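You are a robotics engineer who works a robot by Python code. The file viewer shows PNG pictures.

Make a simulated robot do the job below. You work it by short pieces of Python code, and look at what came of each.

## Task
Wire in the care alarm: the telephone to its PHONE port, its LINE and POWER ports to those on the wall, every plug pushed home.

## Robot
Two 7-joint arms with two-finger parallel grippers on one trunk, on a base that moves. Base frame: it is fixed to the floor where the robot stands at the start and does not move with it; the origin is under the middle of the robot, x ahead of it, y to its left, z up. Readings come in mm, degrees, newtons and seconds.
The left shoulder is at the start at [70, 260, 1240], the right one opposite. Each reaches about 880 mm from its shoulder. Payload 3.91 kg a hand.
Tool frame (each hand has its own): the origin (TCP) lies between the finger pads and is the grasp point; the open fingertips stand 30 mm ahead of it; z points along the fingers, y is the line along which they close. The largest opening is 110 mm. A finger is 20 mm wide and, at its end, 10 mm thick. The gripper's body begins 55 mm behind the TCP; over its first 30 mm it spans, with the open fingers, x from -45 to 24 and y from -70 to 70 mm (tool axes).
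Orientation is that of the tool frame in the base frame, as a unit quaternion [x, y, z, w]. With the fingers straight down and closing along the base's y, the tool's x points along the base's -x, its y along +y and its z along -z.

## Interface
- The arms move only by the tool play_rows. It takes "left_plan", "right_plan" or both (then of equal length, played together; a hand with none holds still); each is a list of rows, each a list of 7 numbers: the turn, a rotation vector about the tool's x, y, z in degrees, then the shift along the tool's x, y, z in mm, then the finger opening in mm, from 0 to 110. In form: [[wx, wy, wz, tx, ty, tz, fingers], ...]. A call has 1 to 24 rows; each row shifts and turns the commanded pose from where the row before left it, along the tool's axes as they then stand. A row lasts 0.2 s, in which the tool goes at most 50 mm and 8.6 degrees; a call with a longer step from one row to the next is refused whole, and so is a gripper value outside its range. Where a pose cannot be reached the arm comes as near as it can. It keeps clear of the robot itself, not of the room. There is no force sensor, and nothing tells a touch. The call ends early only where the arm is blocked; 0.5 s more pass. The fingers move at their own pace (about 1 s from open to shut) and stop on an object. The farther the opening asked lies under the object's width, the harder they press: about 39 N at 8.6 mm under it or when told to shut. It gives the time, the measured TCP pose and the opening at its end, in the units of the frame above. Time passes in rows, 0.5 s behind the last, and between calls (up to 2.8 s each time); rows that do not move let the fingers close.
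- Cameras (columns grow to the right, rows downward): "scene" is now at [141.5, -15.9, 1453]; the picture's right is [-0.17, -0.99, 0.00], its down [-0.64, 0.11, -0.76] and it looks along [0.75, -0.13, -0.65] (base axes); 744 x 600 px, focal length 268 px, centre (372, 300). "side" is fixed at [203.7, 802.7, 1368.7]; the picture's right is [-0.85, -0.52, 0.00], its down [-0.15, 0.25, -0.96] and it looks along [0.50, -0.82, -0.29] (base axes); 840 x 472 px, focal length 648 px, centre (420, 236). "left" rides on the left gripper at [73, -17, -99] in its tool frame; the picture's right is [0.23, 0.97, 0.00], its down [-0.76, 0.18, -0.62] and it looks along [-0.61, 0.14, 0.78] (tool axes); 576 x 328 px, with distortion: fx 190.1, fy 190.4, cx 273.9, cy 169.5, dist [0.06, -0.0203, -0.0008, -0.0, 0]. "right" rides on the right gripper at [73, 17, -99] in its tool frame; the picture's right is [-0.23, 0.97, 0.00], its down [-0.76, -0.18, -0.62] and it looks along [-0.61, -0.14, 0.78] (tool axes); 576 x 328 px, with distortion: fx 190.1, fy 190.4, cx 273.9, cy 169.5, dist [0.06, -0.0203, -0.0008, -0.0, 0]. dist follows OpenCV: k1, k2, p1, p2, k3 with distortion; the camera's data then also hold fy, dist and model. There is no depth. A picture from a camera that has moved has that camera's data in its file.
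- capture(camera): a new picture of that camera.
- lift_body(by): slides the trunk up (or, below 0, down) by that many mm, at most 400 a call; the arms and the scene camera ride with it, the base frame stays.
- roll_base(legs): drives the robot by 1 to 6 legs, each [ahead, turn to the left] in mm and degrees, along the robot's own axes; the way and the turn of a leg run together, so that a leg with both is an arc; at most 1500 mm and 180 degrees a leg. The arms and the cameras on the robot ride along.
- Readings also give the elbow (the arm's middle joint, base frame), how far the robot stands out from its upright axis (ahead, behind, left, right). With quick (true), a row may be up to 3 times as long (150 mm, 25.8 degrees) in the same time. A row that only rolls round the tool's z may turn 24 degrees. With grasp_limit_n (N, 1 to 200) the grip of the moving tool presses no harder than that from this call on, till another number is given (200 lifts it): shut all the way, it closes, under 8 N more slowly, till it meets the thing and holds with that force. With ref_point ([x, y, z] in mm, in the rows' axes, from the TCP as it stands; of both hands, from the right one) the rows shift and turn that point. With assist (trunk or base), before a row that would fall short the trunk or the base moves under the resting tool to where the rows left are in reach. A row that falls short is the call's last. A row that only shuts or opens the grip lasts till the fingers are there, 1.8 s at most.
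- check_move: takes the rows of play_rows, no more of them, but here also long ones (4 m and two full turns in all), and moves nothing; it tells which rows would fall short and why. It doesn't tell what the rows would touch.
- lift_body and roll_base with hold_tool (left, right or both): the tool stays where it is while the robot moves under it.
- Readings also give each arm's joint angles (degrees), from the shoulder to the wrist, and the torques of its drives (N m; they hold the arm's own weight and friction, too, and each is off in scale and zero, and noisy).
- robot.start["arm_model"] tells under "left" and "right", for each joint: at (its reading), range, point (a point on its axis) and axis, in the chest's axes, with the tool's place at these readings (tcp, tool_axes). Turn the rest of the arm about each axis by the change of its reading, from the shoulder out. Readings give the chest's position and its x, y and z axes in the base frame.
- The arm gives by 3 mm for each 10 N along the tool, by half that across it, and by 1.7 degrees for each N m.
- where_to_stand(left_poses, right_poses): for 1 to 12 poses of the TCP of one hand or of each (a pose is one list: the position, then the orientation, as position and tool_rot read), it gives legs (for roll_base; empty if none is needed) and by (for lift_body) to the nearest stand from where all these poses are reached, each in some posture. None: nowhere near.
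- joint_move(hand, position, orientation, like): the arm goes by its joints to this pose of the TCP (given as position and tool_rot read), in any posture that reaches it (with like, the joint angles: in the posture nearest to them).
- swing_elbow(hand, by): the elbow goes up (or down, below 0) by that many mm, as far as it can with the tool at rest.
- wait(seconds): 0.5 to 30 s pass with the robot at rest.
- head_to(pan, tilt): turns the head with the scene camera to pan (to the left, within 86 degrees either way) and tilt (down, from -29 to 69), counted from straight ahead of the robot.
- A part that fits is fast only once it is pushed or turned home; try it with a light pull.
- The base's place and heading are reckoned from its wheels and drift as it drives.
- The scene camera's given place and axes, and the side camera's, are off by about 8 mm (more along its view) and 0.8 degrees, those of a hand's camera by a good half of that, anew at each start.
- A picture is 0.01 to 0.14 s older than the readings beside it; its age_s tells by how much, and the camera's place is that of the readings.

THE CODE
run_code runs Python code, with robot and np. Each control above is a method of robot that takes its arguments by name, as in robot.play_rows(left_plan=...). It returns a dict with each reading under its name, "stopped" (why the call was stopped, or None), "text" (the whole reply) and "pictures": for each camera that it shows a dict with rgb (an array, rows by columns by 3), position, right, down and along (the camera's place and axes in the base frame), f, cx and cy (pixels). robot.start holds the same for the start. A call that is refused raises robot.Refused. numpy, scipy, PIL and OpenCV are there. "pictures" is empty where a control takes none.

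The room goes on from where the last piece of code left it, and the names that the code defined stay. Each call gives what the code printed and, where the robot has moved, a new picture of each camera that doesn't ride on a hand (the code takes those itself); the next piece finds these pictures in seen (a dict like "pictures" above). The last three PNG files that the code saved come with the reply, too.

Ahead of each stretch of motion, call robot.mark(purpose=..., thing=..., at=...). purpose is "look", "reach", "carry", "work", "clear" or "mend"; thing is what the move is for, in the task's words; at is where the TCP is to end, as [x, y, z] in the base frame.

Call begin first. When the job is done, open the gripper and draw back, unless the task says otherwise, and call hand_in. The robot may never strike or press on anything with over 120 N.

Request:
begin()

```text
The code runs in /workdir/runs/start0.
time: 0.0
left_position: [542.9, 251.9, 1170.2]
left_tool_rot: [0.0, 1.0, 0.0, -0.001]
left_grip_width: 109.9
left_joint angles: [125.8, 28.1, -113.5, 92.8, -83.6, 30.9, 149.8]
left_joint torques: [19.28, -0.49, 5.73, -1.61, 0.31, 0.1, 0.06]
left_elbow: [359.9, 414.5, 1435.0]
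right_position: [280.1, -147.8, 1323.0]
right_tool_rot: [0.001, 1.0, 0.001, -0.001]
right_grip_width: 109.9
right_joint angles: [150.3, 27.4, -83.5, 127.2, -76.5, 62.6, -158.4]
right_joint torques: [10.27, -1.87, 3.65, -5.51, 0.0, 0.02, -0.03]
right_elbow: [240.4, -406.5, 1545.2]
trunk travel left (down, up): [-750.0, 190.0]
robot x, y, heading: [4.4, 0.9, -0.4]
stands out: [596.0, 284.0, 492.0, 471.0]
chest position: [0.3, 0.8, 1240.3]
chest axes: [[1.0, 0.0, -0.0002], [0.0, 1.0, 0.0], [0.0002, 0.0, 1.0]]
head pan, tilt: [-9.9, 40.6]
at 0 s; pictures: scene, side
```

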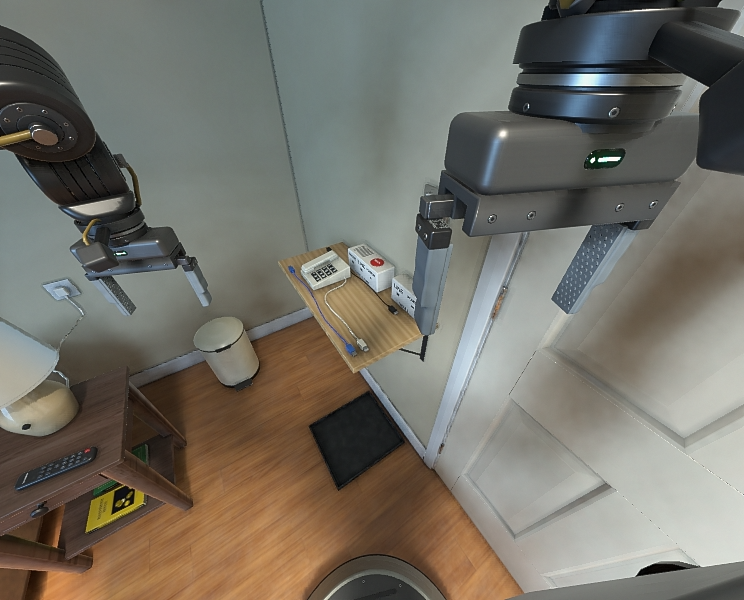

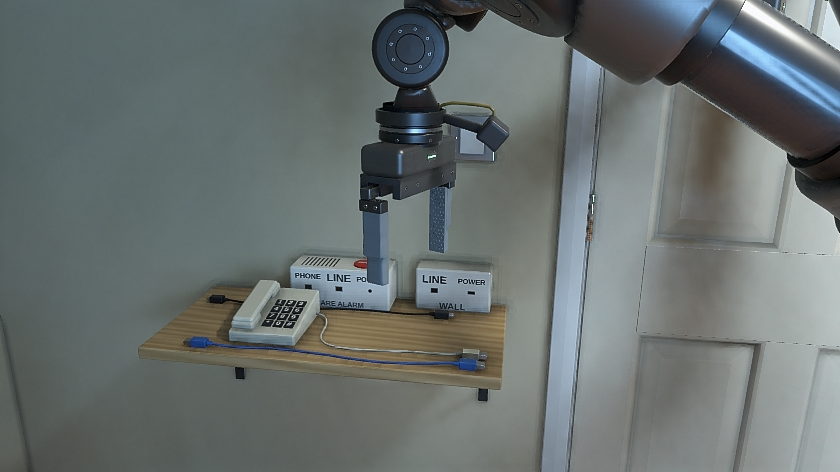

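```python
import numpy as np, cv2
from PIL import Image
print(robot.start.keys())
for k,v in robot.start.items():
    if k not in('pictures','text'): print(k,v)
P=robot.start['pictures']
for k,v in P.items():
    print(k,{a:b for a,b in v.items() if a!='rgb'})
def crop(p,x0,y0,x1,y1,s,name):
    im=Image.fromarray(p['rgb']).crop((x0,y0,x1,y1)).resize((int((x1-x0)*s),int((y1-y0)*s)),Image.BICUBIC)
    im.save(name)
crop(P['side'],120,220,520,420,3.5,'a.png')
crop(P['scene'],260,220,450,390,6,'b.png')
```

```text
dict_keys(['stopped', 'text', 'time', 'left_position', 'left_tool_rot', 'left_grip_width', 'left_joint angles', 'left_joint torques', 'left_elbow', 'right_position', 'right_tool_rot', 'right_grip_width', 'right_joint angles', 'right_joint torques', 'right_elbow', 'trunk travel left (down, up)', 'robot x, y, heading', 'stands out', 'chest position', 'chest axes', 'head pan, tilt', 'pictures', 'arm_model'])
stopped None
time 0.0
left_position [542.9, 251.9, 1170.2]
left_tool_rot [0.0, 1.0, 0.0, -0.001]
left_grip_width 109.9
left_joint angles [125.8, 28.1, -113.5, 92.8, -83.6, 30.9, 149.8]
left_joint torques [19.28, -0.49, 5.73, -1.61, 0.31, 0.1, 0.06]
left_elbow [359.9, 414.5, 1435.0]
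right_position [280.1, -147.8, 1323.0]
right_tool_rot [0.001, 1.0, 0.001, -0.001]
right_grip_width 109.9
right_joint angles [150.3, 27.4, -83.5, 127.2, -76.5, 62.6, -158.4]
right_joint torques [10.27, -1.87, 3.65, -5.51, 0.0, 0.02, -0.03]
right_elbow [240.4, -406.5, 1545.2]
trunk travel left (down, up) [-750.0, 190.0]
robot x, y, heading [4.4, 0.9, -0.4]
stands out [596.0, 284.0, 492.0, 471.0]
chest position [0.3, 0.8, 1240.3]
chest axes [[1.0, 0.0, -0.0002], [0.0, 1.0, 0.0], [0.0002, 0.0, 1.0]]
head pan, tilt [-9.9, 40.6]
arm_model {'left': {'at': [125.82, 28.11, -113.5, 92.78, -83.65, 30.88, 149.84], 'range': [[-66.0, 170.0], [-23.0, 147.0], [-147.0, 147.0], [2.0, 144.0], [-84.0, 84.0], [-115.0, 115.0], [-172.0, 172.0]], 'point': [[69.8, 187.8, 0.1], [69.8, 260.1, 0.1], [151.0, 313.6, 58.7], [358.5, 413.3, 193.3], [508.8, 233.9, 187.0], [543.1, 253.9, 120.4], [543.1, 253.9, 65.4]], 'axis': [[0.0, -1.0, 0.0], [-0.5853, 0.0, 0.8108], [-0.7151, -0.4712, -0.5163], [0.3844, 0.3517, -0.8535], [-0.7426, -0.4314, -0.5122], [-0.5025, 0.8646, 0.0003], [0.0011, 0.0003, 1.0]], 'slides': [False, False, False, False, False, False, False], 'tcp': [542.9, 253.8, -69.6], 'tool_axes': [[-1.0, -0.0001, 0.0011], [-0.0001, 1.0, -0.0003], [-0.0011, -0.0003, -1.0]]}, 'right': {'at': [150.3, 27.39, -83.51, 127.22, -76.5, 62.57, -158.37], 'range': [[-66.0, 170.0], [-23.0, 147.0], [-147.0, 147.0], [2.0, 144.0], [-84.0, 84.0], [-115.0, 115.0], [-172.0, 172.0]], 'point': [[69.8, -187.8, 0.1], [69.8, -260.2, 0.1], [119.7, -312.4, 87.6], [240.2, -406.9, 306.0], [215.4, -174.1, 309.0], [279.5, -148.8, 273.4], [279.5, -148.7, 218.4]], 'axis': [[0.0, -1.0, 0.0], [0.8687, 0.0, -0.4954], [0.4398, -0.46, 0.7713], [-0.8889, -0.1004, 0.447], [0.4278, 0.1673, 0.8883], [-0.3668, 0.9303, 0.0015], [0.0008, 0.0019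, -1.0]], 'slides': [False, False, False, False, False, False, False], 'tcp': [279.6, -148.4, 83.4], 'tool_axes': [[-1.0, 0.0019, -0.0008], [0.0019, 1.0, 0.0019], [0.0008, 0.0019, -1.0]]}}
scene {'position': array([ 141.5,  -15.9, 1453. ]), 'right': array([-1.712e-01, -9.852e-01,  1.000e-04]), 'down': array([-0.6407,  0.1113, -0.7597]), 'along': array([ 0.7485, -0.1301, -0.6502]), 'f': 267.7, 'cx': 372.0, 'cy': 300.0, 'age_s': 0.029}
right {'position': array([ 207.2, -129.7, 1422.2]), 'right': array([0.2302, 0.9731, 0.0011]), 'down': array([ 0.7611, -0.1807,  0.623 ]), 'along': array([ 0.6065, -0.1426, -0.7822]), 'f': 190.1, 'cx': 273.9, 'cy': 169.5, 'fy': 190.4, 'dist': array([ 0.06  , -0.0203, -0.0008, -0.    ,  0.    ]), 'model': 'radial', 'age_s': 0.039}
left {'position': array([ 470.3,  236.9, 1269.7]), 'right': array([-2.284e-01,  9.735e-01, -7.000e-04]), 'down': array([0.7628, 0.1794, 0.6214]), 'along': array([ 0.605 ,  0.1414, -0.7836]), 'f': 190.1, 'cx': 273.9, 'cy': 169.5, 'fy': 190.4, 'dist': array([ 0.06  , -0.0203, -0.0008, -0.    ,  0.    ]), 'model': 'radial', 'age_s': 0.017}
side {'position': array([ 203.7,  802.7, 1368.7]), 'right': array([-0.8542, -0.5199,  0.    ]), 'down': array([-0.1517,  0.2492, -0.9565]), 'along': array([ 0.4973, -0.817 , -0.2918]), 'f': 648.4, 'cx': 420.0, 'cy': 236.0, 'age_s': 0.045}
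at 0 s; pictures: a.png, b.png
```

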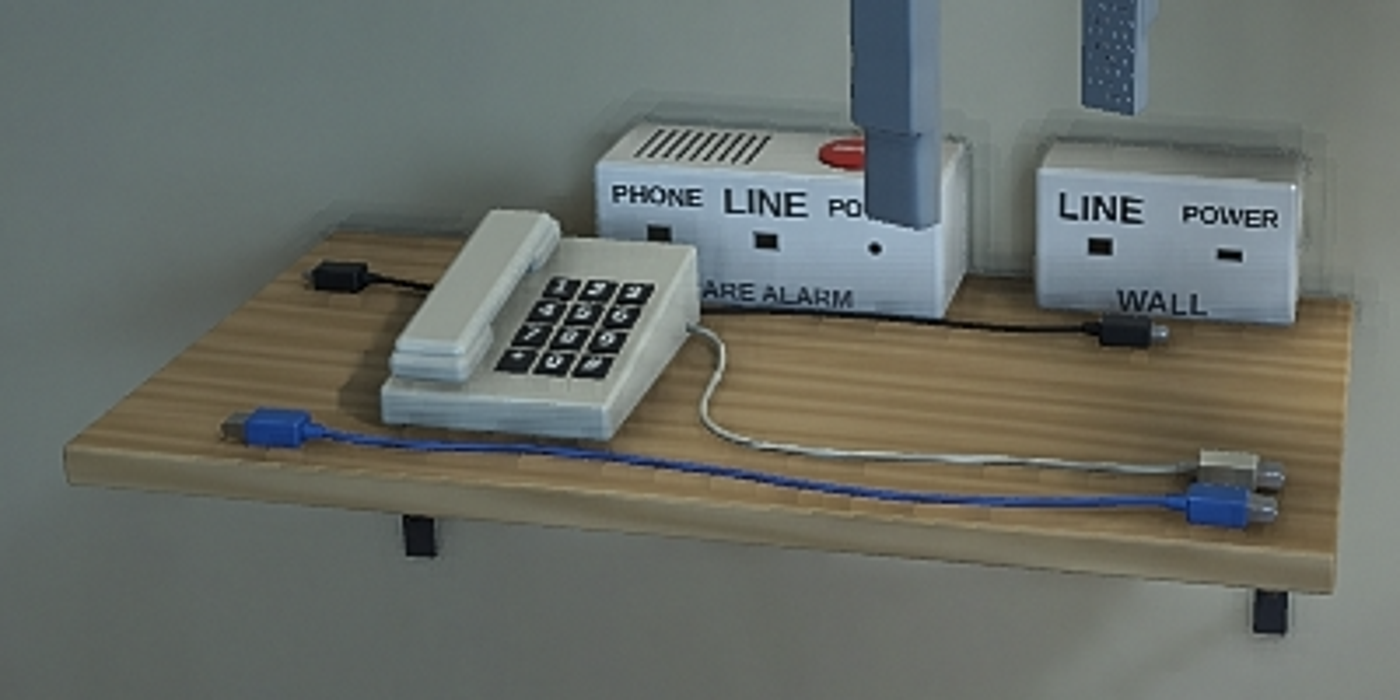

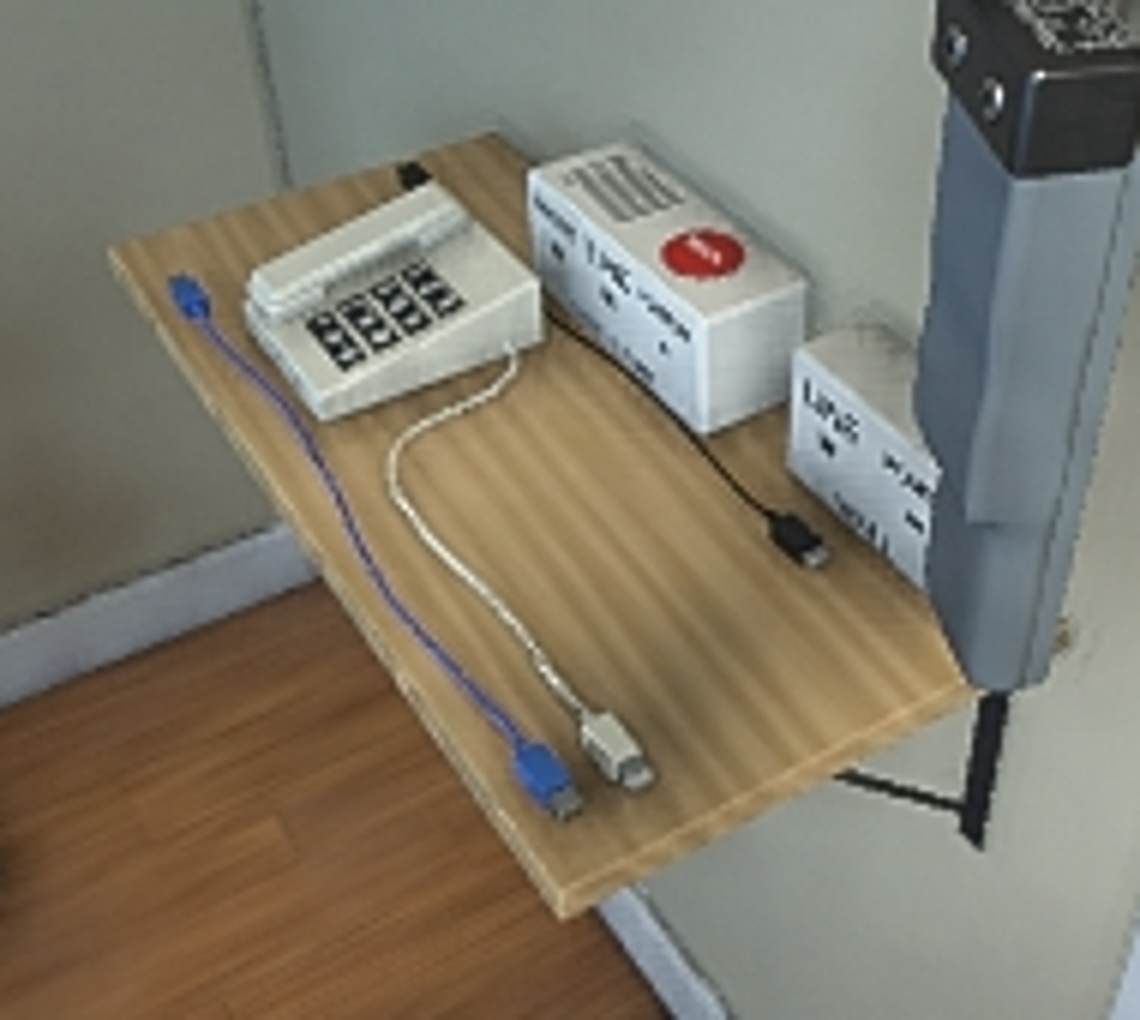

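```python
np.set_printoptions(precision=1,suppress=True)
def ray(p,u,v):
    if 'dist' in p:
        K=np.array([[p['f'],0,p['cx']],[0,p['fy'],p['cy']],[0,0,1.]])
        x,y=cv2.undistortPointsIter(np.array([[[u,v]]],float),K,np.array(p['dist'],float),None,None,(3,50,1e-9))[0,0]
    else:
        x=(u-p['cx'])/p['f']; y=(v-p['cy'])/p['f']
    d=x*np.array(p['right'])+y*np.array(p['down'])+np.array(p['along'])
    return np.array(p['position'],float),d/np.linalg.norm(d)
def tri(rs):
    A=np.zeros((3,3));b=np.zeros(3)
    for o,d in rs:
        M=np.eye(3)-np.outer(d,d);A+=M;b+=M@o
    X=np.linalg.solve(A,b)
    return X,[round(float(np.linalg.norm(np.cross(X-o,d))),1) for o,d in rs]
def proj(p,X):
    X=np.atleast_2d(X)-p['position']
    x=X@p['right']/(X@p['along']);y=X@p['down']/(X@p['along'])
    if 'dist' in p:
        k1,k2,p1,p2,k3=p['dist'];r2=x*x+y*y;s=1+k1*r2+k2*r2*r2+k3*r2**3
        x,y=x*s+2*p1*x*y+p2*(r2+2*x*x),y*s+p1*(r2+2*y*y)+2*p2*x*y
    return np.c_[p['cx']+p['f']*x,p['cy']+p.get('fy',p['f'])*y]
def onplane(p,u,v,n,c):
    o,d=ray(p,u,v);n=np.array(n,float);return o+d*(c-n@o)/(n@d)
A=lambda x,y:(120+x/3.5-.5,220+y/3.5-.5)
B=lambda x,y:(260+x/6-.5,220+y/6-.5)
pts={'shelf FL':((66,447),(108,252)),'shelf FR':((1335,560),(562,888)),'shelf BL':((335,232),(492,134)),'shelf BR':((1352,300),(975,682)),
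'PHONE':((658,233),(558,250)),'LINE':((766,241),(609,298)),'POWER':((875,248),(664,347)),'WLINE':((1100,246),(826,445)),'WPOWER':((1230,256),(914,520)),
'blueL':((275,425),(190,297)),'blueR':((1215,503),(540,772)),'white':((1228,466),(610,742)),'blackR':((1125,329),(795,535)),'blackL':((340,275),(412,175)),
'alarmTL':((597,165),(530,172)),'wallTL':((1038,168),(795,352)),'phoneFR':((610,408),(318,398)),'phoneBR':((696,247),(541,283))}
W={}
for k,(a,b) in pts.items():
    X,e=tri([ray(P['side'],*A(*a)),ray(P['scene'],*B(*b))]);W[k]=X;print(k,X,e)
Image.fromarray(P['left']['rgb']).resize((1152,656)).save('a.png')
Image.fromarray(P['right']['rgb']).resize((1152,656)).save('b.png')
```

```text
shelf FL [1122.2  203.4  868. ] [3.2, 3.2]
shelf FR [567.  -39.1 855.8] [0.4, 0.4]
shelf BL [1239.7  -66.7  866.8] [0.9, 0.9]
shelf BR [ 646.3 -249.6  879.6] [10.6, 10.6]
PHONE [1004.6  -91.2  906.9] [0.2, 0.2]
LINE [ 947.8 -115.5  905.6] [0.3, 0.3]
POWER [ 891.7 -139.9  905.3] [0.8, 0.8]
WLINE [ 790.5 -211.7  903. ] [0.9, 0.9]
WPOWER [ 725.8 -242.4  900.4] [1.3, 1.3]
blueL [1044.6  143.6  875.1] [2.4, 2.4]
blueR [625.2 -36.2 868.2] [1.9, 1.9]
white [636.3 -70.6 869.1] [1.6, 1.6]
blackR [ 761.2 -189.4  867.8] [0.3, 0.3]
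blackL [1165.8   -4.7  877.8] [0.5, 0.5]
alarmTL [1035.9  -79.1  945.4] [0.7, 0.7]
wallTL [ 822.4 -199.7  945.4] [0.5, 0.5]
phoneFR [904.   61.2 887. ] [0.8, 0.8]
phoneBR [964.  -76.1 911.3] [0.6, 0.6]
at 0 s; pictures: a.png, b.png
```

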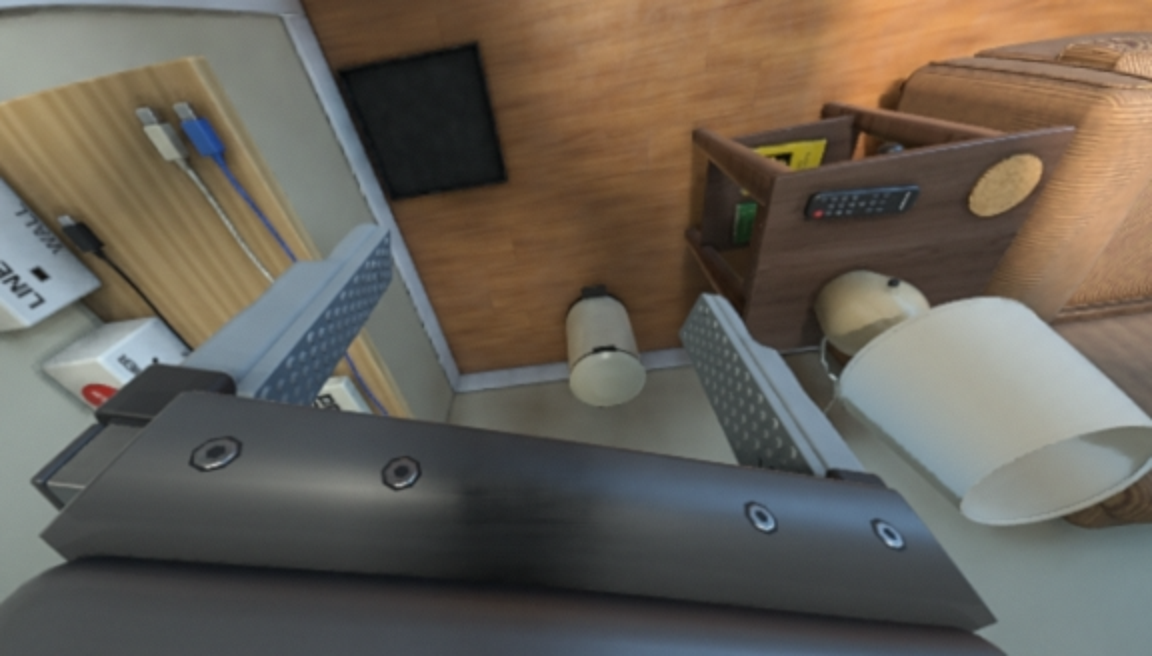

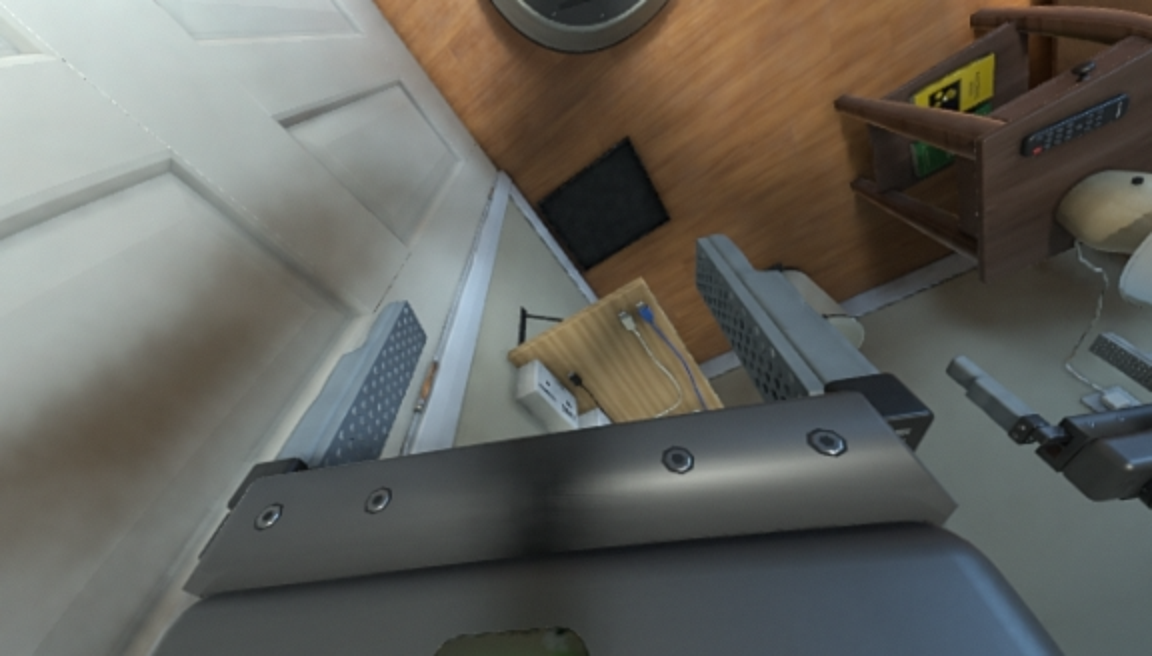

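```python
th=np.radians(23.6);Lx=np.array([np.cos(th),np.sin(th),0]);Ax=np.array([np.sin(th),-np.cos(th),0]);O=np.array([567,-39,0.])
def toS(X): X=np.array(X)-O;return np.array([X@Ax,X@Lx,X[2]])
for k in W: print(k,toS(W[k]))
sc=P['scene']
for n,uv in {'leg1':(190,509),'leg2':(186,445),'leg3':(92,568),'bin':(240,390),'matA':(308,426),'matB':(338,490),'matC':(405,443),'matD':(370,391),'corner':(313,316),'skirt':(135,387),'door':(430,468),'door2':(520,590),'base':(372,556)}.items():
    X=onplane(sc,*uv,[0,0,1],0);print(n,X,toS(X))
for n,uv in {'phoneBRb':B(541,338),'phoneFRb':B(322,421),'alarmFRb':B(703,433),'alarmBRb':B(803,400),'wallFLb':B(790,468)}.items():
    X=onplane(sc,*uv,[0,0,1],860);print(n,X,toS(X))
Lc=lambda x,y:(x/2-.25,y/2-.25)
for n,(a,b) in {'table top front':((122,458),(778,175)),'table top back':((128,367),(745,345)),'lamp shade':((58,350),(838,385))}.items():
    X,e=tri([ray(sc,*a),ray(P['left'],*Lc(*b))]);print(n,X,toS(X),e)
X,e=tri([ray(sc,426,184),ray(P['side'],450,113)]);print('switch',X,toS(X),e)
for uv in [(450,113),(495,115),(495,163),(450,160)]:
    print(toS(onplane(P['side'],*uv,Ax,Ax@O+295)))
print(toS([0,0,0]),toS(P['side']['position']))
crop(P['scene'],0,200,372,600,3,'a.png')
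```

```text
shelf FL [  0.1 605.8 868. ]
shelf FR [  0.1  -0.1 855.8]
shelf BL [294.7 605.3 866.8]
shelf BR [224.8 -11.7 879.6]
PHONE [223.  380.1 906.9]
LINE [222.6 318.3 905.6]
POWER [222.5 257.1 905.3]
WLINE [247.7 135.6 903. ]
WPOWER [250.   64.1 900.4]
blueL [ 23.9 510.7 875.1]
blueR [ 20.7  54.4 868.2]
white [ 56.7  50.9 869.1]
blackR [215.5 117.7 867.8]
blackL [208.3 562.5 877.8]
alarmTL [224.5 413.6 945.4]
wallTL [249.5 169.7 945.4]
phoneFR [ 43.1 348.9 887. ]
phoneBR [193.  348.9 911.3]
leg1 [567.7 716.3   0. ] [-691.9  303.     0. ]
leg2 [853.7 825.3   0. ] [-677.3  608.7    0. ]
leg3 [ 436.2 1026.1    0. ] [-1028.4   306.6     0. ]
bin [1132.2  614.8    0. ] [-372.8  779.7    0. ]
matA [844.9 211.6   0. ] [-118.4  355.     0. ]
matB [526.9  74.5  -0. ] [-120.1    8.7   -0. ]
matC [ 671.4 -280.2    0. ] [262.8  -0.9   0. ]
matD [ 992.4 -151.7    0. ] [273.6 344.7   0. ]
corner [1703.8  179.8    0. ] [ 254.6 1129.3    0. ]
skirt [1262.  1244.5    0. ] [-898.  1150.7    0. ]
door [ 540.3 -368.8    0. ] [ 291.5 -156.5    0. ]
door2 [ 101.8 -562.5    0. ] [ 293.5 -635.9    0. ]
base [284.8 -40.9   0. ] [-111.2 -259.3    0. ]
phoneBRb [978.2 -75.  860. ] [197.6 362.4 860. ]
phoneFRb [915.9  62.5 860. ] [ 46.6 360.4 860. ]
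alarmFRb [ 866.  -158.6  860. ] [229.3 226.1 860. ]
alarmBRb [ 886.9 -224.   860. ] [297.6 219.1 860. ]
wallFLb [ 825.9 -201.9  860. ] [252.9 172.  860. ]
table top front [569.9 670.4 566.6] [-648.9  286.7  566.6] [3.5, 3.5]
table top back [914.7 808.9 579.9] [-637.8  658.1  579.9] [1.6, 1.6]
lamp shade [816.5 828.3 804. ] [-694.8  575.8  804. ] [8.0, 8.0]
switch [ 788.5 -262.6 1239.8] [ 293.6  113.5 1239.8] [3.6, 3.6]
[ 295.   112.4 1236.1]
[ 295.    29.5 1233.7]
[ 295.    26.5 1144.7]
[ 295.   111.2 1148.3]
[-262.7 -504.     0. ] [-916.7    4.1 1368.7]
at 0 s; pictures: a.png
```

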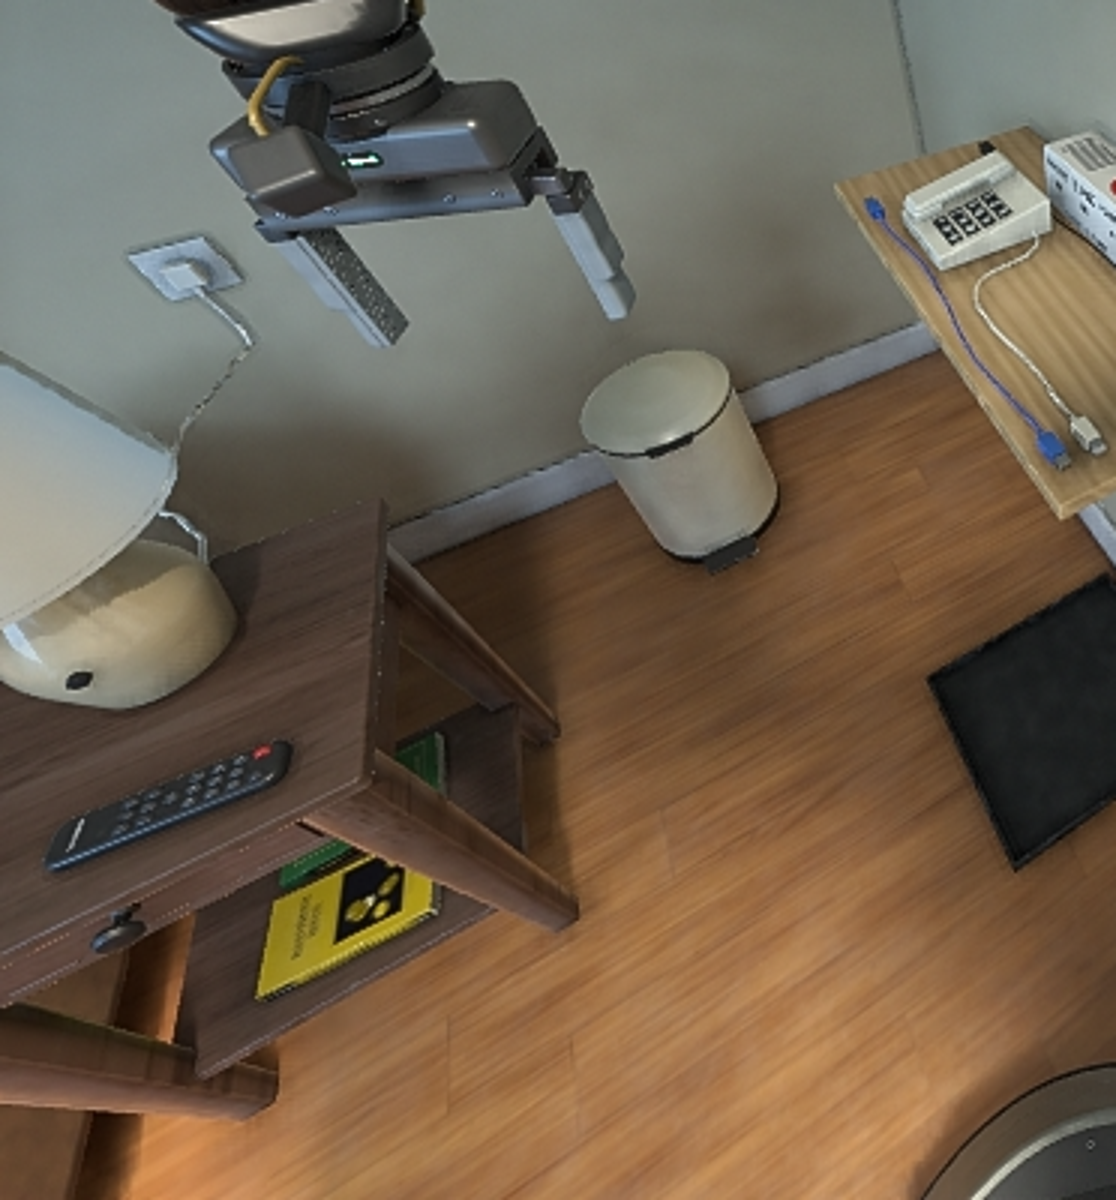

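```python
from scipy.spatial.transform import Rotation as Rot
from scipy.optimize import least_squares
AM=robot.start['arm_model']
def rv(ax,ang):
    x,y,z=ax;K=np.array([[0,-z,y],[z,0,-x],[-y,x,0]]);return np.eye(3)+np.sin(ang)*K+(1-np.cos(ang))*K@K
def fk(h,q,full=False):
    m=AM[h];R=np.eye(3);t=np.zeros(3);pp=[]
    for i in range(7):
        ax=np.array(m['axis'][i]);ax=ax/np.linalg.norm(ax);p=np.array(m['point'][i])
        pp.append(R@p+t)
        Ri=rv(ax,np.radians(q[i]-m['at'][i]));t=R@(p-Ri@p)+t;R=R@Ri
    pos=R@np.array(m['tcp'])+t;Rt=R@np.array(m['tool_axes']).T
    return (pos,Rt,pp) if full else (pos,Rt)
def ik(h,pos,Rt,q0,w=0.02):
    rg=np.array(AM[h]['range']);lo=rg[:,0]+1;hi=rg[:,1]-1;q0=np.clip(q0,lo+.01,hi-.01)
    def f(q):
        p,R=fk(h,q);return np.r_[p-pos,np.degrees(Rot.from_matrix(R@Rt.T).as_rotvec())*4,w*(q-q0)]
    s=least_squares(f,q0,bounds=(lo,hi),max_nfev=80);return s.x,np.linalg.norm(s.fun[:6])
def Rtool(yaw,tilt=0):
    # robot-facing frame: x into wall,y left. yaw CCW; tilt>0: fingers point ahead (body leans back)
    R0=np.diag([-1.,1,-1])
    return rv([0,0,1],np.radians(yaw))@rv([0,1,0],np.radians(-tilt))@R0
stand=np.array([-430,40,1240.])
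T={'white':([57,51,890],-90),'blueR':([21,54,890],-90),'blackR':([215,118,890],-90),'blueL':([24,510,890],90),'blackL':([208,562,890],90),
'PHONE':([205,380,928],0),'LINE':([205,318,928],0),'POWER':([205,257,928],0),'WLINE':([230,136,926],0),'WPOWER':([230,64,926],0)}
rng=np.random.default_rng(0)
for tilt in (0,20):
  for h in ('left','right'):
    for k,(p,y) in T.items():
        sol=[]
        for i in range(5):
            q0=np.array(AM[h]['at']) if i==0 else np.array([rng.uniform(20,110),rng.uniform(10,60),rng.uniform(-110,0),70,rng.uniform(-60,60),rng.uniform(-60,60),rng.uniform(-160,160)])
            q,e=ik(h,np.array(p)-stand,Rtool(y,tilt),q0)
            if e<2: sol.append(np.round(q).astype(int).tolist())
        print(tilt,h,k,sol[:3])
```

```text
0 left white [[99, -4, -124, 91, -55, 8, 95], [96, -3, -119, 90, -61, 6, 93], [83, 1, -96, 86, -83, -7, 84]]
0 left blueR [[98, -3, -121, 99, -58, 4, 101]]
0 left blackR [[98, -9, -146, 55, -41, 36, 76], [47, -12, -17, 61, 13, -109, -82], [52, -13, -30, 50, 55, -110, -115]]
0 left blueL []
0 left blackL [[72, 16, 21, 12, 69, -74, 0], [75, 30, -18, 3, -67, -63, 130], [88, 29, -134, 28, -63, 37, -171]]
0 left PHONE [[100, 26, -128, 66, -62, 21, 132], [89, 29, -100, 58, -81, 5, 119], [92, 29, -107, 60, -77, 9, 122]]
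0 left LINE [[99, 21, -125, 68, -63, 20, 138], [101, 20, -131, 69, -58, 23, 142], [88, 24, -96, 59, -83, 2, 126]]
0 left POWER [[98, 15, -123, 67, -64, 19, 144]]
0 left WLINE [[96, -5, -131, 46, -62, 32, 148], [51, -14, 1, 59, -25, -113, 34], [87, -8, -101, 23, -83, 9, 122]]
0 left WPOWER [[95, -18, -145, 36, -53, 46, 158], [62, -22, -23, 34, 56, -102, -26], [93, -19, -141, 30, -59, 45, 151]]
0 right white [[93, -4, -113, 86, -67, 4, -90], [109, -16, -144, 91, -30, 18, -72], [93, -4, -113, 86, -67, 5, -89]]
0 right blueR [[92, -4, -112, 94, -68, 1, -82], [83, -2, -97, 91, -83, -7, -88]]
0 right blackR []
0 right blueL []
0 right blackL []
0 right PHONE []
0 right LINE []
0 right POWER []
0 right WLINE []
0 right WPOWER [[58, -22, -11, 41, -7, -102, 32], [58, -22, -11, 41, -8, -102, 32]]
20 left white [[94, 11, -119, 99, -42, 1, 87], [75, 15, -86, 96, -71, -11, 76], [83, 15, -100, 97, -59, -5, 80]]
20 left blueR [[93, 12, -117, 107, -44, -5, 91], [106, 2, -140, 108, -19, -1, 100], [67, 15, -76, 103, -82, -18, 80]]
20 left blackR [[95, 6, -133, 63, -32, 31, 72], [82, 9, -96, 51, -66, 13, 44], [76, 7, -74, 43, -78, -3, 32]]
20 left blueL [[92, 53, -115, 106, -83, -17, -125], [65, -20, 73, 106, 83, -17, -77], [92, 53, -115, 106, -83, -17, -125]]
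20 left blackL [[77, 30, -70, 25, -82, -37, 171], [94, 26, -146, 48, -58, 19, -151], [85, 29, -112, 35, -75, -2, -171]]
20 left PHONE [[100, 38, -123, 88, -51, -7, 140], [70, 40, -64, 81, -83, -29, 122], [73, 41, -71, 83, -79, -25, 124]]
20 left LINE [[99, 32, -121, 90, -53, -9, 148], [80, 36, -84, 85, -76, -23, 135], [81, 36, -86, 85, -75, -22, 136]]
20 left POWER [[99, 24, -120, 89, -55, -10, 154], [77, 28, -78, 83, -81, -28, 140], [36, 4, -18, 92, 27, -108, -9]]
20 left WLINE [[97, 6, -119, 74, -57, -5, 160], [79, 10, -79, 66, -81, -30, 141], [43, -5, -30, 78, 33, -103, -3]]
20 left WPOWER [[96, -5, -120, 64, -58, -1, 162], [44, -12, -27, 73, 6, -99, 23], [52, -21, -32, 52, 83, -92, -45]]
20 right white [[95, -22, -125, 69, -77, 18, -92], [95, -22, -126, 69, -77, 18, -91], [95, -22, -126, 69, -77, 18, -92]]
20 right blueR [[96, -21, -123, 78, -77, 15, -84], [92, -20, -118, 76, -83, 11, -86]]
20 right blackR []
20 right blueL []
20 right blackL []
20 right PHONE []
20 right LINE []
20 right POWER []
20 right WLINE [[54, -22, -30, 49, -19, -89, 55], [73, -22, -48, 23, -63, -60, 106], [54, -22, -29, 49, -19, -89, 55]]
20 right WPOWER [[47, -16, -26, 66, -9, -96, 40], [46, -16, -29, 66, 2, -96, 31], [46, -16, -29, 66, 2, -96, 31]]
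at 0 s; pictures: none, as the robot has not moved
```

```python
import time
def fkJ(h,q):
    m=AM[h];R=np.eye(3);t=np.zeros(3);pp=[];aa=[]
    for i in range(7):
        ax=AXN[h][i];p=PTN[h][i]
        pp.append(R@p+t);aa.append(R@ax)
        Ri=rv(ax,np.radians(q[i]-m['at'][i]));t=R@(p-Ri@p)+t;R=R@Ri
    pos=R@np.array(m['tcp'])+t;Rt=R@np.array(m['tool_axes']).T
    pp=np.array(pp);aa=np.array(aa)
    J=np.r_[np.cross(aa,pos-pp).T*np.pi/180,aa.T*4]
    return pos,Rt,J,pp
AXN={h:np.array(AM[h]['axis'])/np.linalg.norm(AM[h]['axis'],axis=1)[:,None] for h in AM};PTN={h:np.array(AM[h]['point']) for h in AM}
def logR(R):
    v=np.array([R[2,1]-R[1,2],R[0,2]-R[2,0],R[1,0]-R[0,1]])/2;s=np.linalg.norm(v);c=(np.trace(R)-1)/2
    return v*(np.arctan2(s,c)/s) if s>1e-9 else v
def ik2(h,pos,Rt,q0,n=40):
    rg=np.array(AM[h]['range']);q=np.array(q0,float)
    for it in range(n):
        p,R,J,pp=fkJ(h,q);e=np.r_[pos-p,np.degrees(logR(Rt@R.T))*4]
        Ji=J.T@np.linalg.inv(J@J.T+0.05*np.eye(6))
        g=np.exp(-(q-rg[:,0])/10)-np.exp(-(rg[:,1]-q)/10)
        dq=Ji@e+((np.eye(7)-Ji@J)@np.clip(g,-3,3)*12 if it<n-5 else 0)
        dq*=min(1,15/np.abs(dq).max());q=q+dq
    return q,np.linalg.norm(e),min((q-rg[:,0]).min(),(rg[:,1]-q).min())
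def evalstand(sa,sl,hd,z,tilts,h='left',T=T):
    out={}
    for k,(p,y) in T.items():
        Rz=rv([0,0,1],np.radians(-hd));pos=Rz@(np.array(p)-[sa,sl,z])
        q0=np.array(AM[h]['at']);q0[6]+= (y-hd-30) if h=='left' else -(y-hd)
        q,e,m=ik2(h,pos,Rz@Rtool(y,tilts),q0);out[k]=(m if e<2 else -99,q)
    return out
t0=time.time()
for sa,sl in [(-430,40),(-400,-100),(-330,-220)]:
  for hd in (0,20,40,60):
    for z in (1150,1300):
        o=evalstand(sa,sl,hd,z,10)
        print(sa,sl,hd,z,{k:int(v[0]) for k,v in o.items()})
print(time.time()-t0)
```

```text
-430 40 0 1150 {'white': 27, 'blueR': 27, 'blackR': 24, 'blueL': -57, 'blackL': -5, 'PHONE': 19, 'LINE': 19, 'POWER': 19, 'WLINE': 17, 'WPOWER': 15}
-430 40 0 1300 {'white': 28, 'blueR': 28, 'blackR': 22, 'blueL': -45, 'blackL': -15, 'PHONE': 26, 'LINE': 25, 'POWER': 23, 'WLINE': 21, 'WPOWER': 12}
-430 40 20 1150 {'white': 4, 'blueR': 7, 'blackR': -21, 'blueL': -44, 'blackL': -99, 'PHONE': 19, 'LINE': 14, 'POWER': 8, 'WLINE': -13, 'WPOWER': -99}
-430 40 20 1300 {'white': 2, 'blueR': 6, 'blackR': -99, 'blueL': -28, 'blackL': -99, 'PHONE': 14, 'LINE': 10, 'POWER': 3, 'WLINE': -99, 'WPOWER': -99}
-430 40 40 1150 {'white': -24, 'blueR': -17, 'blackR': -99, 'blueL': -10, 'blackL': -99, 'PHONE': -99, 'LINE': -99, 'POWER': -99, 'WLINE': -99, 'WPOWER': -99}
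-430 40 40 1300 {'white': -31, 'blueR': -22, 'blackR': -99, 'blueL': 10, 'blackL': -99, 'PHONE': -99, 'LINE': -99, 'POWER': -99, 'WLINE': -99, 'WPOWER': -99}
-430 40 60 1150 {'white': -99, 'blueR': -42, 'blackR': -99, 'blueL': -99, 'blackL': -99, 'PHONE': -99, 'LINE': -99, 'POWER': -99, 'WLINE': -99, 'WPOWER': -99}
-430 40 60 1300 {'white': -99, 'blueR': -99, 'blackR': -99, 'blueL': -99, 'blackL': -99, 'PHONE': -99, 'LINE': -99, 'POWER': -99, 'WLINE': -99, 'WPOWER': -99}
-400 -100 0 1150 {'white': 25, 'blueR': 17, 'blackR': 24, 'blueL': -28, 'blackL': -13, 'PHONE': 17, 'LINE': 18, 'POWER': 19, 'WLINE': 19, 'WPOWER': 15}
-400 -100 0 1300 {'white': 29, 'blueR': 28, 'blackR': 29, 'blueL': -14, 'blackL': -53, 'PHONE': 28, 'LINE': 27, 'POWER': 26, 'WLINE': 24, 'WPOWER': 22}
-400 -100 20 1150 {'white': 25, 'blueR': 27, 'blackR': 8, 'blueL': -18, 'blackL': -99, 'PHONE': 19, 'LINE': 21, 'POWER': 21, 'WLINE': 11, 'WPOWER': 3}
-400 -100 20 1300 {'white': 23, 'blueR': 26, 'blackR': -7, 'blueL': 0, 'blackL': -99, 'PHONE': 15, 'LINE': 26, 'POWER': 25, 'WLINE': 7, 'WPOWER': -1}
-400 -100 40 1150 {'white': 0, 'blueR': 4, 'blackR': -99, 'blueL': 1, 'blackL': -99, 'PHONE': -99, 'LINE': -99, 'POWER': -99, 'WLINE': -99, 'WPOWER': -99}
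-400 -100 40 1300 {'white': -3, 'blueR': 2, 'blackR': -99, 'blueL': -25, 'blackL': -99, 'PHONE': -99, 'LINE': -99, 'POWER': -99, 'WLINE': -99, 'WPOWER': -99}
-400 -100 60 1150 {'white': -29, 'blueR': -22, 'blackR': -99, 'blueL': -99, 'blackL': -99, 'PHONE': -99, 'LINE': -99, 'POWER': -99, 'WLINE': -99, 'WPOWER': -99}
-400 -100 60 1300 {'white': -35, 'blueR': -28, 'blackR': -99, 'blueL': -99, 'blackL': -99, 'PHONE': -99, 'LINE': -99, 'POWER': -99, 'WLINE': -99, 'WPOWER': -99}
-330 -220 0 1150 {'white': 8, 'blueR': 1, 'blackR': 21, 'blueL': -2, 'blackL': -27, 'PHONE': 13, 'LINE': 14, 'POWER': 15, 'WLINE': 18, 'WPOWER': 15}
-330 -220 0 1300 {'white': 22, 'blueR': 16, 'blackR': 29, 'blueL': 0, 'blackL': -99, 'PHONE': 29, 'LINE': 28, 'POWER': 27, 'WLINE': 26, 'WPOWER': 23}
-330 -220 20 1150 {'white': 26, 'blueR': 21, 'blackR': 23, 'blueL': 0, 'blackL': -99, 'PHONE': 19, 'LINE': 21, 'POWER': 22, 'WLINE': 22, 'WPOWER': 22}
-330 -220 20 1300 {'white': 28, 'blueR': 28, 'blackR': 26, 'blueL': 11, 'blackL': -99, 'PHONE': 24, 'LINE': 28, 'POWER': 28, 'WLINE': 26, 'WPOWER': 24}
-330 -220 40 1150 {'white': 20, 'blueR': 24, 'blackR': -9, 'blueL': -6, 'blackL': -99, 'PHONE': -99, 'LINE': -17, 'POWER': 1, 'WLINE': -2, 'WPOWER': -6}
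-330 -220 40 1300 {'white': 18, 'blueR': 22, 'blackR': -99, 'blueL': -39, 'blackL': -99, 'PHONE': -99, 'LINE': -99, 'POWER': -17, 'WLINE': -11, 'WPOWER': -11}
-330 -220 60 1150 {'white': -6, 'blueR': 0, 'blackR': -99, 'blueL': -99, 'blackL': -99, 'PHONE': -99, 'LINE': -99, 'POWER': -99, 'WLINE': -99, 'WPOWER': -99}
-330 -220 60 1300 {'white': -11, 'blueR': -2, 'blackR': -99, 'blueL': -99, 'blackL': -99, 'PHONE': -99, 'LINE': -99, 'POWER': -99, 'WLINE': -99, 'WPOWER': -99}
7.863742113113403
at 0 s; pictures: none, as the robot has not moved
```

```python
def evalstand2(sa,sl,hd,z,tilt,h,seed,T=T):
    out={}
    for k,(p,y) in T.items():
        Rz=rv([0,0,1],np.radians(-hd));pos=Rz@(np.array(p)-[sa,sl,z])
        q0=np.array(seed,float);q0[6]+= (y-hd) if h=='left' else -(y-hd)
        q,e,m=ik2(h,pos,Rz@Rtool(y,tilt),q0);out[k]=(m if e<2 else -99,q)
    return out
for h in('left','right'):
 for sa,sl in [(-430,40),(-400,-100)]:
  for hd in ((-15,0,15) if h=='left' else (20,40,60)):
    for z in (1300,1410):
        o=evalstand2(sa,sl,hd,z,15,h,[30,10,-15,70,10,-80,0])
        print(h,sa,sl,hd,z,{k:int(v[0]) for k,v in o.items()})
o=evalstand2(-430,40,0,1380,15,'left',[30,10,-15,70,10,-80,0])
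for k,v in o.items(): print(k,v[1])
```

```text
left -430 40 -15 1300 {'white': -1, 'blueR': -2, 'blackR': 6, 'blueL': -1, 'blackL': 14, 'PHONE': 6, 'LINE': 6, 'POWER': 6, 'WLINE': 9, 'WPOWER': 11}
left -430 40 -15 1410 {'white': 10, 'blueR': 11, 'blackR': 16, 'blueL': 18, 'blackL': 34, 'PHONE': 25, 'LINE': 24, 'POWER': 24, 'WLINE': 25, 'WPOWER': 22}
left -430 40 0 1300 {'white': 2, 'blueR': 0, 'blackR': 7, 'blueL': 0, 'blackL': 21, 'PHONE': 12, 'LINE': 12, 'POWER': 12, 'WLINE': 14, 'WPOWER': 9}
left -430 40 0 1410 {'white': 4, 'blueR': 6, 'blackR': 10, 'blueL': 18, 'blackL': -99, 'PHONE': 26, 'LINE': 23, 'POWER': 21, 'WLINE': 14, 'WPOWER': 9}
left -430 40 15 1300 {'white': -2, 'blueR': 1, 'blackR': -99, 'blueL': 3, 'blackL': -99, 'PHONE': 16, 'LINE': 12, 'POWER': 9, 'WLINE': 1, 'WPOWER': -6}
left -430 40 15 1410 {'white': -1, 'blueR': 0, 'blackR': -99, 'blueL': 21, 'blackL': -99, 'PHONE': 17, 'LINE': 13, 'POWER': 10, 'WLINE': -99, 'WPOWER': -99}
left -400 -100 -15 1300 {'white': -9, 'blueR': -10, 'blackR': -2, 'blueL': 6, 'blackL': 26, 'PHONE': 7, 'LINE': 5, 'POWER': 4, 'WLINE': 5, 'WPOWER': 6}
left -400 -100 -15 1410 {'white': 10, 'blueR': 9, 'blackR': 16, 'blueL': 25, 'blackL': -99, 'PHONE': 25, 'LINE': 23, 'POWER': 22, 'WLINE': 24, 'WPOWER': 24}
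left -400 -100 0 1300 {'white': -5, 'blueR': -7, 'blackR': 5, 'blueL': 7, 'blackL': 26, 'PHONE': 13, 'LINE': 11, 'POWER': 9, 'WLINE': 12, 'WPOWER': 12}
left -400 -100 0 1410 {'white': 11, 'blueR': 11, 'blackR': 16, 'blueL': 26, 'blackL': -99, 'PHONE': 31, 'LINE': 28, 'POWER': 25, 'WLINE': 21, 'WPOWER': 19}
left -400 -100 15 1300 {'white': -1, 'blueR': -3, 'blackR': 5, 'blueL': 11, 'blackL': -99, 'PHONE': 22, 'LINE': 19, 'POWER': 17, 'WLINE': 10, 'WPOWER': 6}
left -400 -100 15 1410 {'white': 5, 'blueR': 8, 'blackR': -99, 'blueL': 29, 'blackL': -99, 'PHONE': 25, 'LINE': 21, 'POWER': 18, 'WLINE': 11, 'WPOWER': 8}
right -430 40 20 1300 {'white': -14, 'blueR': -16, 'blackR': 6, 'blueL': -99, 'blackL': -99, 'PHONE': -99, 'LINE': 0, 'POWER': 7, 'WLINE': 14, 'WPOWER': 10}
right -430 40 20 1410 {'white': 4, 'blueR': 2, 'blackR': 12, 'blueL': -99, 'blackL': -99, 'PHONE': -99, 'LINE': -99, 'POWER': 6, 'WLINE': 17, 'WPOWER': 23}
right -430 40 40 1300 {'white': -19, 'blueR': -20, 'blackR': -6, 'blueL': 1, 'blackL': -99, 'PHONE': 17, 'LINE': 13, 'POWER': 7, 'WLINE': 4, 'WPOWER': 2}
right -430 40 40 1410 {'white': 1, 'blueR': 0, 'blackR': 12, 'blueL': -99, 'blackL': -99, 'PHONE': 15, 'LINE': 21, 'POWER': 25, 'WLINE': 22, 'WPOWER': 21}
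right -430 40 60 1300 {'white': -18, 'blueR': -19, 'blackR': -11, 'blueL': 14, 'blackL': -99, 'PHONE': 7, 'LINE': 3, 'POWER': 0, 'WLINE': 0, 'WPOWER': 0}
right -430 40 60 1410 {'white': 2, 'blueR': 2, 'blackR': 7, 'blueL': 15, 'blackL': -99, 'PHONE': 24, 'LINE': 20, 'POWER': 18, 'WLINE': 19, 'WPOWER': 19}
right -400 -100 20 1300 {'white': -8, 'blueR': -11, 'blackR': -99, 'blueL': -99, 'blackL': -99, 'PHONE': -99, 'LINE': -99, 'POWER': -99, 'WLINE': 6, 'WPOWER': 14}
right -400 -100 20 1410 {'white': 10, 'blueR': 7, 'blackR': -99, 'blueL': -99, 'blackL': -99, 'PHONE': -99, 'LINE': -99, 'POWER': -99, 'WLINE': 1, 'WPOWER': 12}
right -400 -100 40 1300 {'white': -17, 'blueR': -19, 'blackR': 0, 'blueL': -99, 'blackL': -99, 'PHONE': -99, 'LINE': 7, 'POWER': 15, 'WLINE': 9, 'WPOWER': 4}
right -400 -100 40 1410 {'white': 1, 'blueR': 0, 'blackR': 20, 'blueL': -99, 'blackL': -99, 'PHONE': -99, 'LINE': -99, 'POWER': 13, 'WLINE': 25, 'WPOWER': 22}
right -400 -100 60 1300 {'white': -21, 'blueR': -22, 'blackR': -10, 'blueL': 9, 'blackL': -99, 'PHONE': 21, 'LINE': 11, 'POWER': 5, 'WLINE': 0, 'WPOWER': -1}
right -400 -100 60 1410 {'white': -1, 'blueR': -2, 'blackR': 8, 'blueL': -99, 'blackL': -99, 'PHONE': 8, 'LINE': 29, 'POWER': 23, 'WLINE': 19, 'WPOWER': 18}
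white [ 15.1 -17.1 -17.3  83.1  20.5 -98.  -89.2]
blueR [  10.2  -14.6  -22.4   90.4   24.7 -100.3  -89.7]
blackR [ 42.9 -13.6   6.3  41.6  -5.8 -83.1 -79.7]
blueL [   7.9   17.2    7.    93.9    5.2 -101.8   75.7]
blackL [ 47.   19.5  -2.3  31.   -1.  -75.9  78.5]
PHONE [ 29.6   2.8  10.4  74.3  -1.5 -89.2  -9.3]
LINE [ 28.7   0.5   1.9  75.9   2.5 -89.7  -4.5]
POWER [ 29.   -1.7  -6.6  75.4   6.2 -89.5   0.6]
WLINE [ 36.7  -8.6 -18.6  60.2   6.8 -83.4  13.6]
WPOWER [ 41.2 -13.3 -24.4  50.5   2.  -79.6  25.6]
at 0 s; pictures: none, as the robot has not moved
```

```python
for sa,sl,hd,z in [(-425,60,-15,1410),(-425,60,-22,1410),(-425,60,-30,1410),(-425,60,-22,1370)]:
    o=evalstand2(sa,sl,hd,z,15,'left',[30,10,-15,70,10,-80,0])
    print(sa,sl,hd,z,{k:int(v[0]) for k,v in o.items()})
robot.mark(purpose="look",thing="floor on the way to the shelf",at=robot.start['left_position'])
r=robot.head_to(pan=40,tilt=55)
print(r['text'])
```

```text
-425 60 -15 1410 {'white': 9, 'blueR': 11, 'blackR': 15, 'blueL': 17, 'blackL': 31, 'PHONE': 24, 'LINE': 24, 'POWER': 24, 'WLINE': 24, 'WPOWER': 20}
-425 60 -22 1410 {'white': 11, 'blueR': 12, 'blackR': 17, 'blueL': 18, 'blackL': 29, 'PHONE': 22, 'LINE': 22, 'POWER': 22, 'WLINE': 25, 'WPOWER': 26}
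-425 60 -30 1410 {'white': 12, 'blueR': 12, 'blackR': 18, 'blueL': 19, 'blackL': 28, 'PHONE': 21, 'LINE': 21, 'POWER': 21, 'WLINE': 22, 'WPOWER': 23}
-425 60 -22 1370 {'white': 10, 'blueR': 9, 'blackR': 14, 'blueL': 10, 'blackL': 22, 'PHONE': 15, 'LINE': 15, 'POWER': 15, 'WLINE': 18, 'WPOWER': 19}
time: 1.6
left_position: [542.9, 251.9, 1170.2]
left_tool_rot: [0.0, 1.0, 0.0, -0.001]
left_grip_width: 109.9
left_joint angles: [125.8, 28.1, -113.5, 92.8, -83.6, 30.9, 149.8]
left_joint torques: [19.01, -0.29, 5.54, -1.83, 0.31, 0.14, 0.01]
left_elbow: [359.9, 414.5, 1435.0]
right_position: [280.2, -147.7, 1322.9]
right_tool_rot: [0.001, 1.0, 0.001, -0.001]
right_grip_width: 109.9
right_joint angles: [150.3, 27.4, -83.5, 127.2, -76.5, 62.6, -158.4]
right_joint torques: [10.22, -1.92, 3.71, -5.55, -0.06, 0.0, -0.02]
right_elbow: [240.4, -406.5, 1545.2]
trunk travel left (down, up): [-750.0, 190.0]
robot x, y, heading: [4.4, 0.9, -0.4]
stands out: [596.0, 284.0, 492.0, 471.0]
chest position: [0.3, 0.8, 1240.3]
chest axes: [[1.0, 0.0, -0.0002], [0.0, 1.0, 0.0], [0.0002, 0.0, 1.0]]
head pan, tilt: [40.1, 55.1]
at 2 s; pictures: scene, side
```

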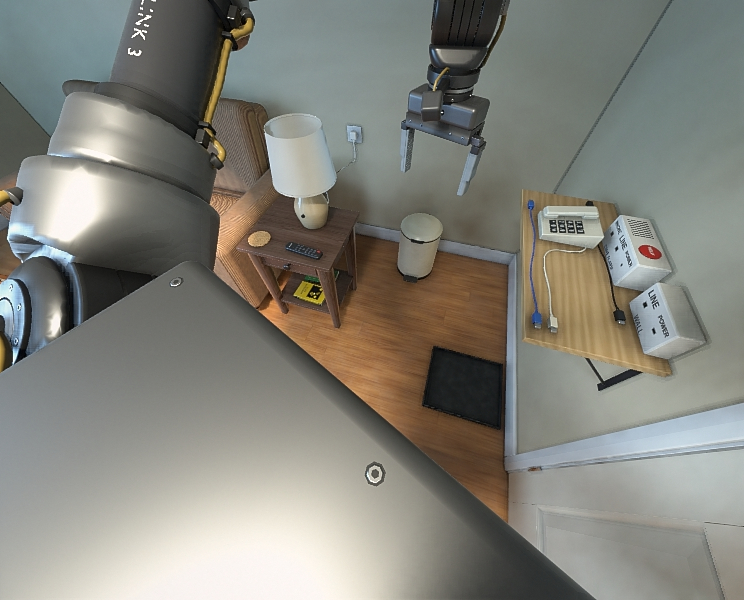

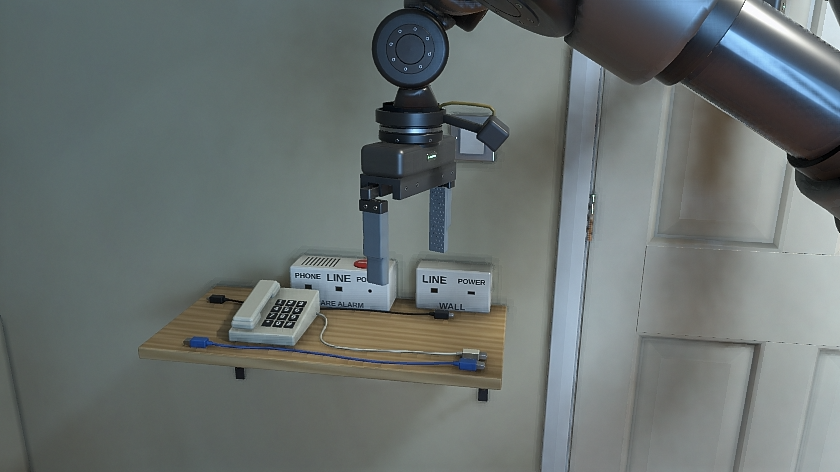

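```python
sc2=seen['scene']
for n,uv in {'leg1':(338,328),'leg2':(355,291),'leg3':(286,313),'matA':(433,347),'matB':(422,406),'sofa':(258,310)}.items():
    X=onplane(sc2,*uv,[0,0,1],0);print(n,X,toS(X))
print(toS(onplane(sc2,329,268,[0,0,1],570)))
crop(sc2,510,170,720,400,5,'a.png')
def simlegs(legs,x,y,h):
    path=[]
    for d,t in legs:
        for i in range(50):
            h+=t/100;x+=d/50*np.cos(np.radians(h));y+=d/50*np.sin(np.radians(h));h+=t/100;path.append((x,y,h))
    return np.array(path)
goal=O+Ax*-428+Lx*55
def f(v):
    p=simlegs([[50,v[0]],[v[1],0],[150,-50],[0,0]],4.4,.9,-.4);return p[-1,:2]-goal[:2]
s=least_squares(f,[47,400]);print(s.x)
legs=[[50,s.x[0]],[s.x[1],0],[150,-50]];p=simlegs(legs,4.4,.9,-.4);legs.append([0,-66.4-20-p[-1,2]]);print(legs)
PS=np.array([toS([x,y,0]) for x,y,h in p])
print('mat',min(np.hypot(max(0,-120-a),max(0,-l)) for a,l,_ in PS),'table',min(np.hypot(a+645,l-287) for a,l,_ in PS))
robot.mark(purpose="reach",thing="care alarm on the shelf",at=[900,-20,1340])
r=robot.lift_body(by=165)
r=robot.roll_base(legs=[legs[0]])
print(r['text'])
c=robot.capture(camera='right')['pictures']['right'];Image.fromarray(c['rgb']).resize((1152,656)).save('b.png')
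```

```text
leg1 [582.7 717.6   0. ] [-687.1  317.3    0. ]
leg2 [857.5 827.1  -0. ] [-677.3  612.9   -0. ]
leg3 [ 449.  1043.8    0. ] [-1039.5   325.4     0. ]
matA [847.6 207.6   0. ] [-113.6  355.9    0. ]
matB [533.4  72.6   0. ] [-115.7   13.9    0. ]
sofa [ 349.  1197.7    0. ] [-1220.5   295.4     0. ]
[-658.8  301.4  570. ]
[ 48.8 397.3]
[[50, np.float64(48.76835836532127)], [np.float64(397.33293720897757), 0], [150, -50], [0, np.float64(-84.76835836532133)]]
mat 307.99999999999557 table 317.6680657541806
time: 7.3
left_position: [193.4, 601.1, 1334.3]
left_tool_rot: [-0.426, 0.905, -0.001, -0.001]
left_grip_width: 109.9
left_joint angles: [125.8, 28.2, -113.4, 92.7, -83.8, 30.8, 149.7]
left_joint torques: [20.01, -0.53, 5.52, -0.59, 0.37, 0.12, 0.03]
left_elbow: [-46.2, 558.2, 1597.4]
right_position: [336.4, 141.6, 1488.6]
right_tool_rot: [-0.427, 0.904, 0.0, 0.0]
right_grip_width: 109.9
right_joint angles: [150.3, 27.4, -83.6, 127.2, -76.5, 62.6, -158.4]
right_joint torques: [9.97, -2.19, 3.61, -5.66, -0.08, 0.03, -0.03]
right_elbow: [512.0, -54.3, 1710.8]
trunk travel left (down, up): [-914.0, 26.0]
robot x, y, heading: [43.2, 19.1, 50.4]
stands out: [596.0, 284.0, 494.0, 470.0]
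chest position: [44.3, 20.0, 1405.4]
chest axes: [[0.636, 0.7717, -0.0002], [-0.7717, 0.636, -0.0007], [-0.0004, 0.0006, 1.0]]
head pan, tilt: [40.1, 55.1]
at 7 s; pictures: scene, side, a.png, b.png
```

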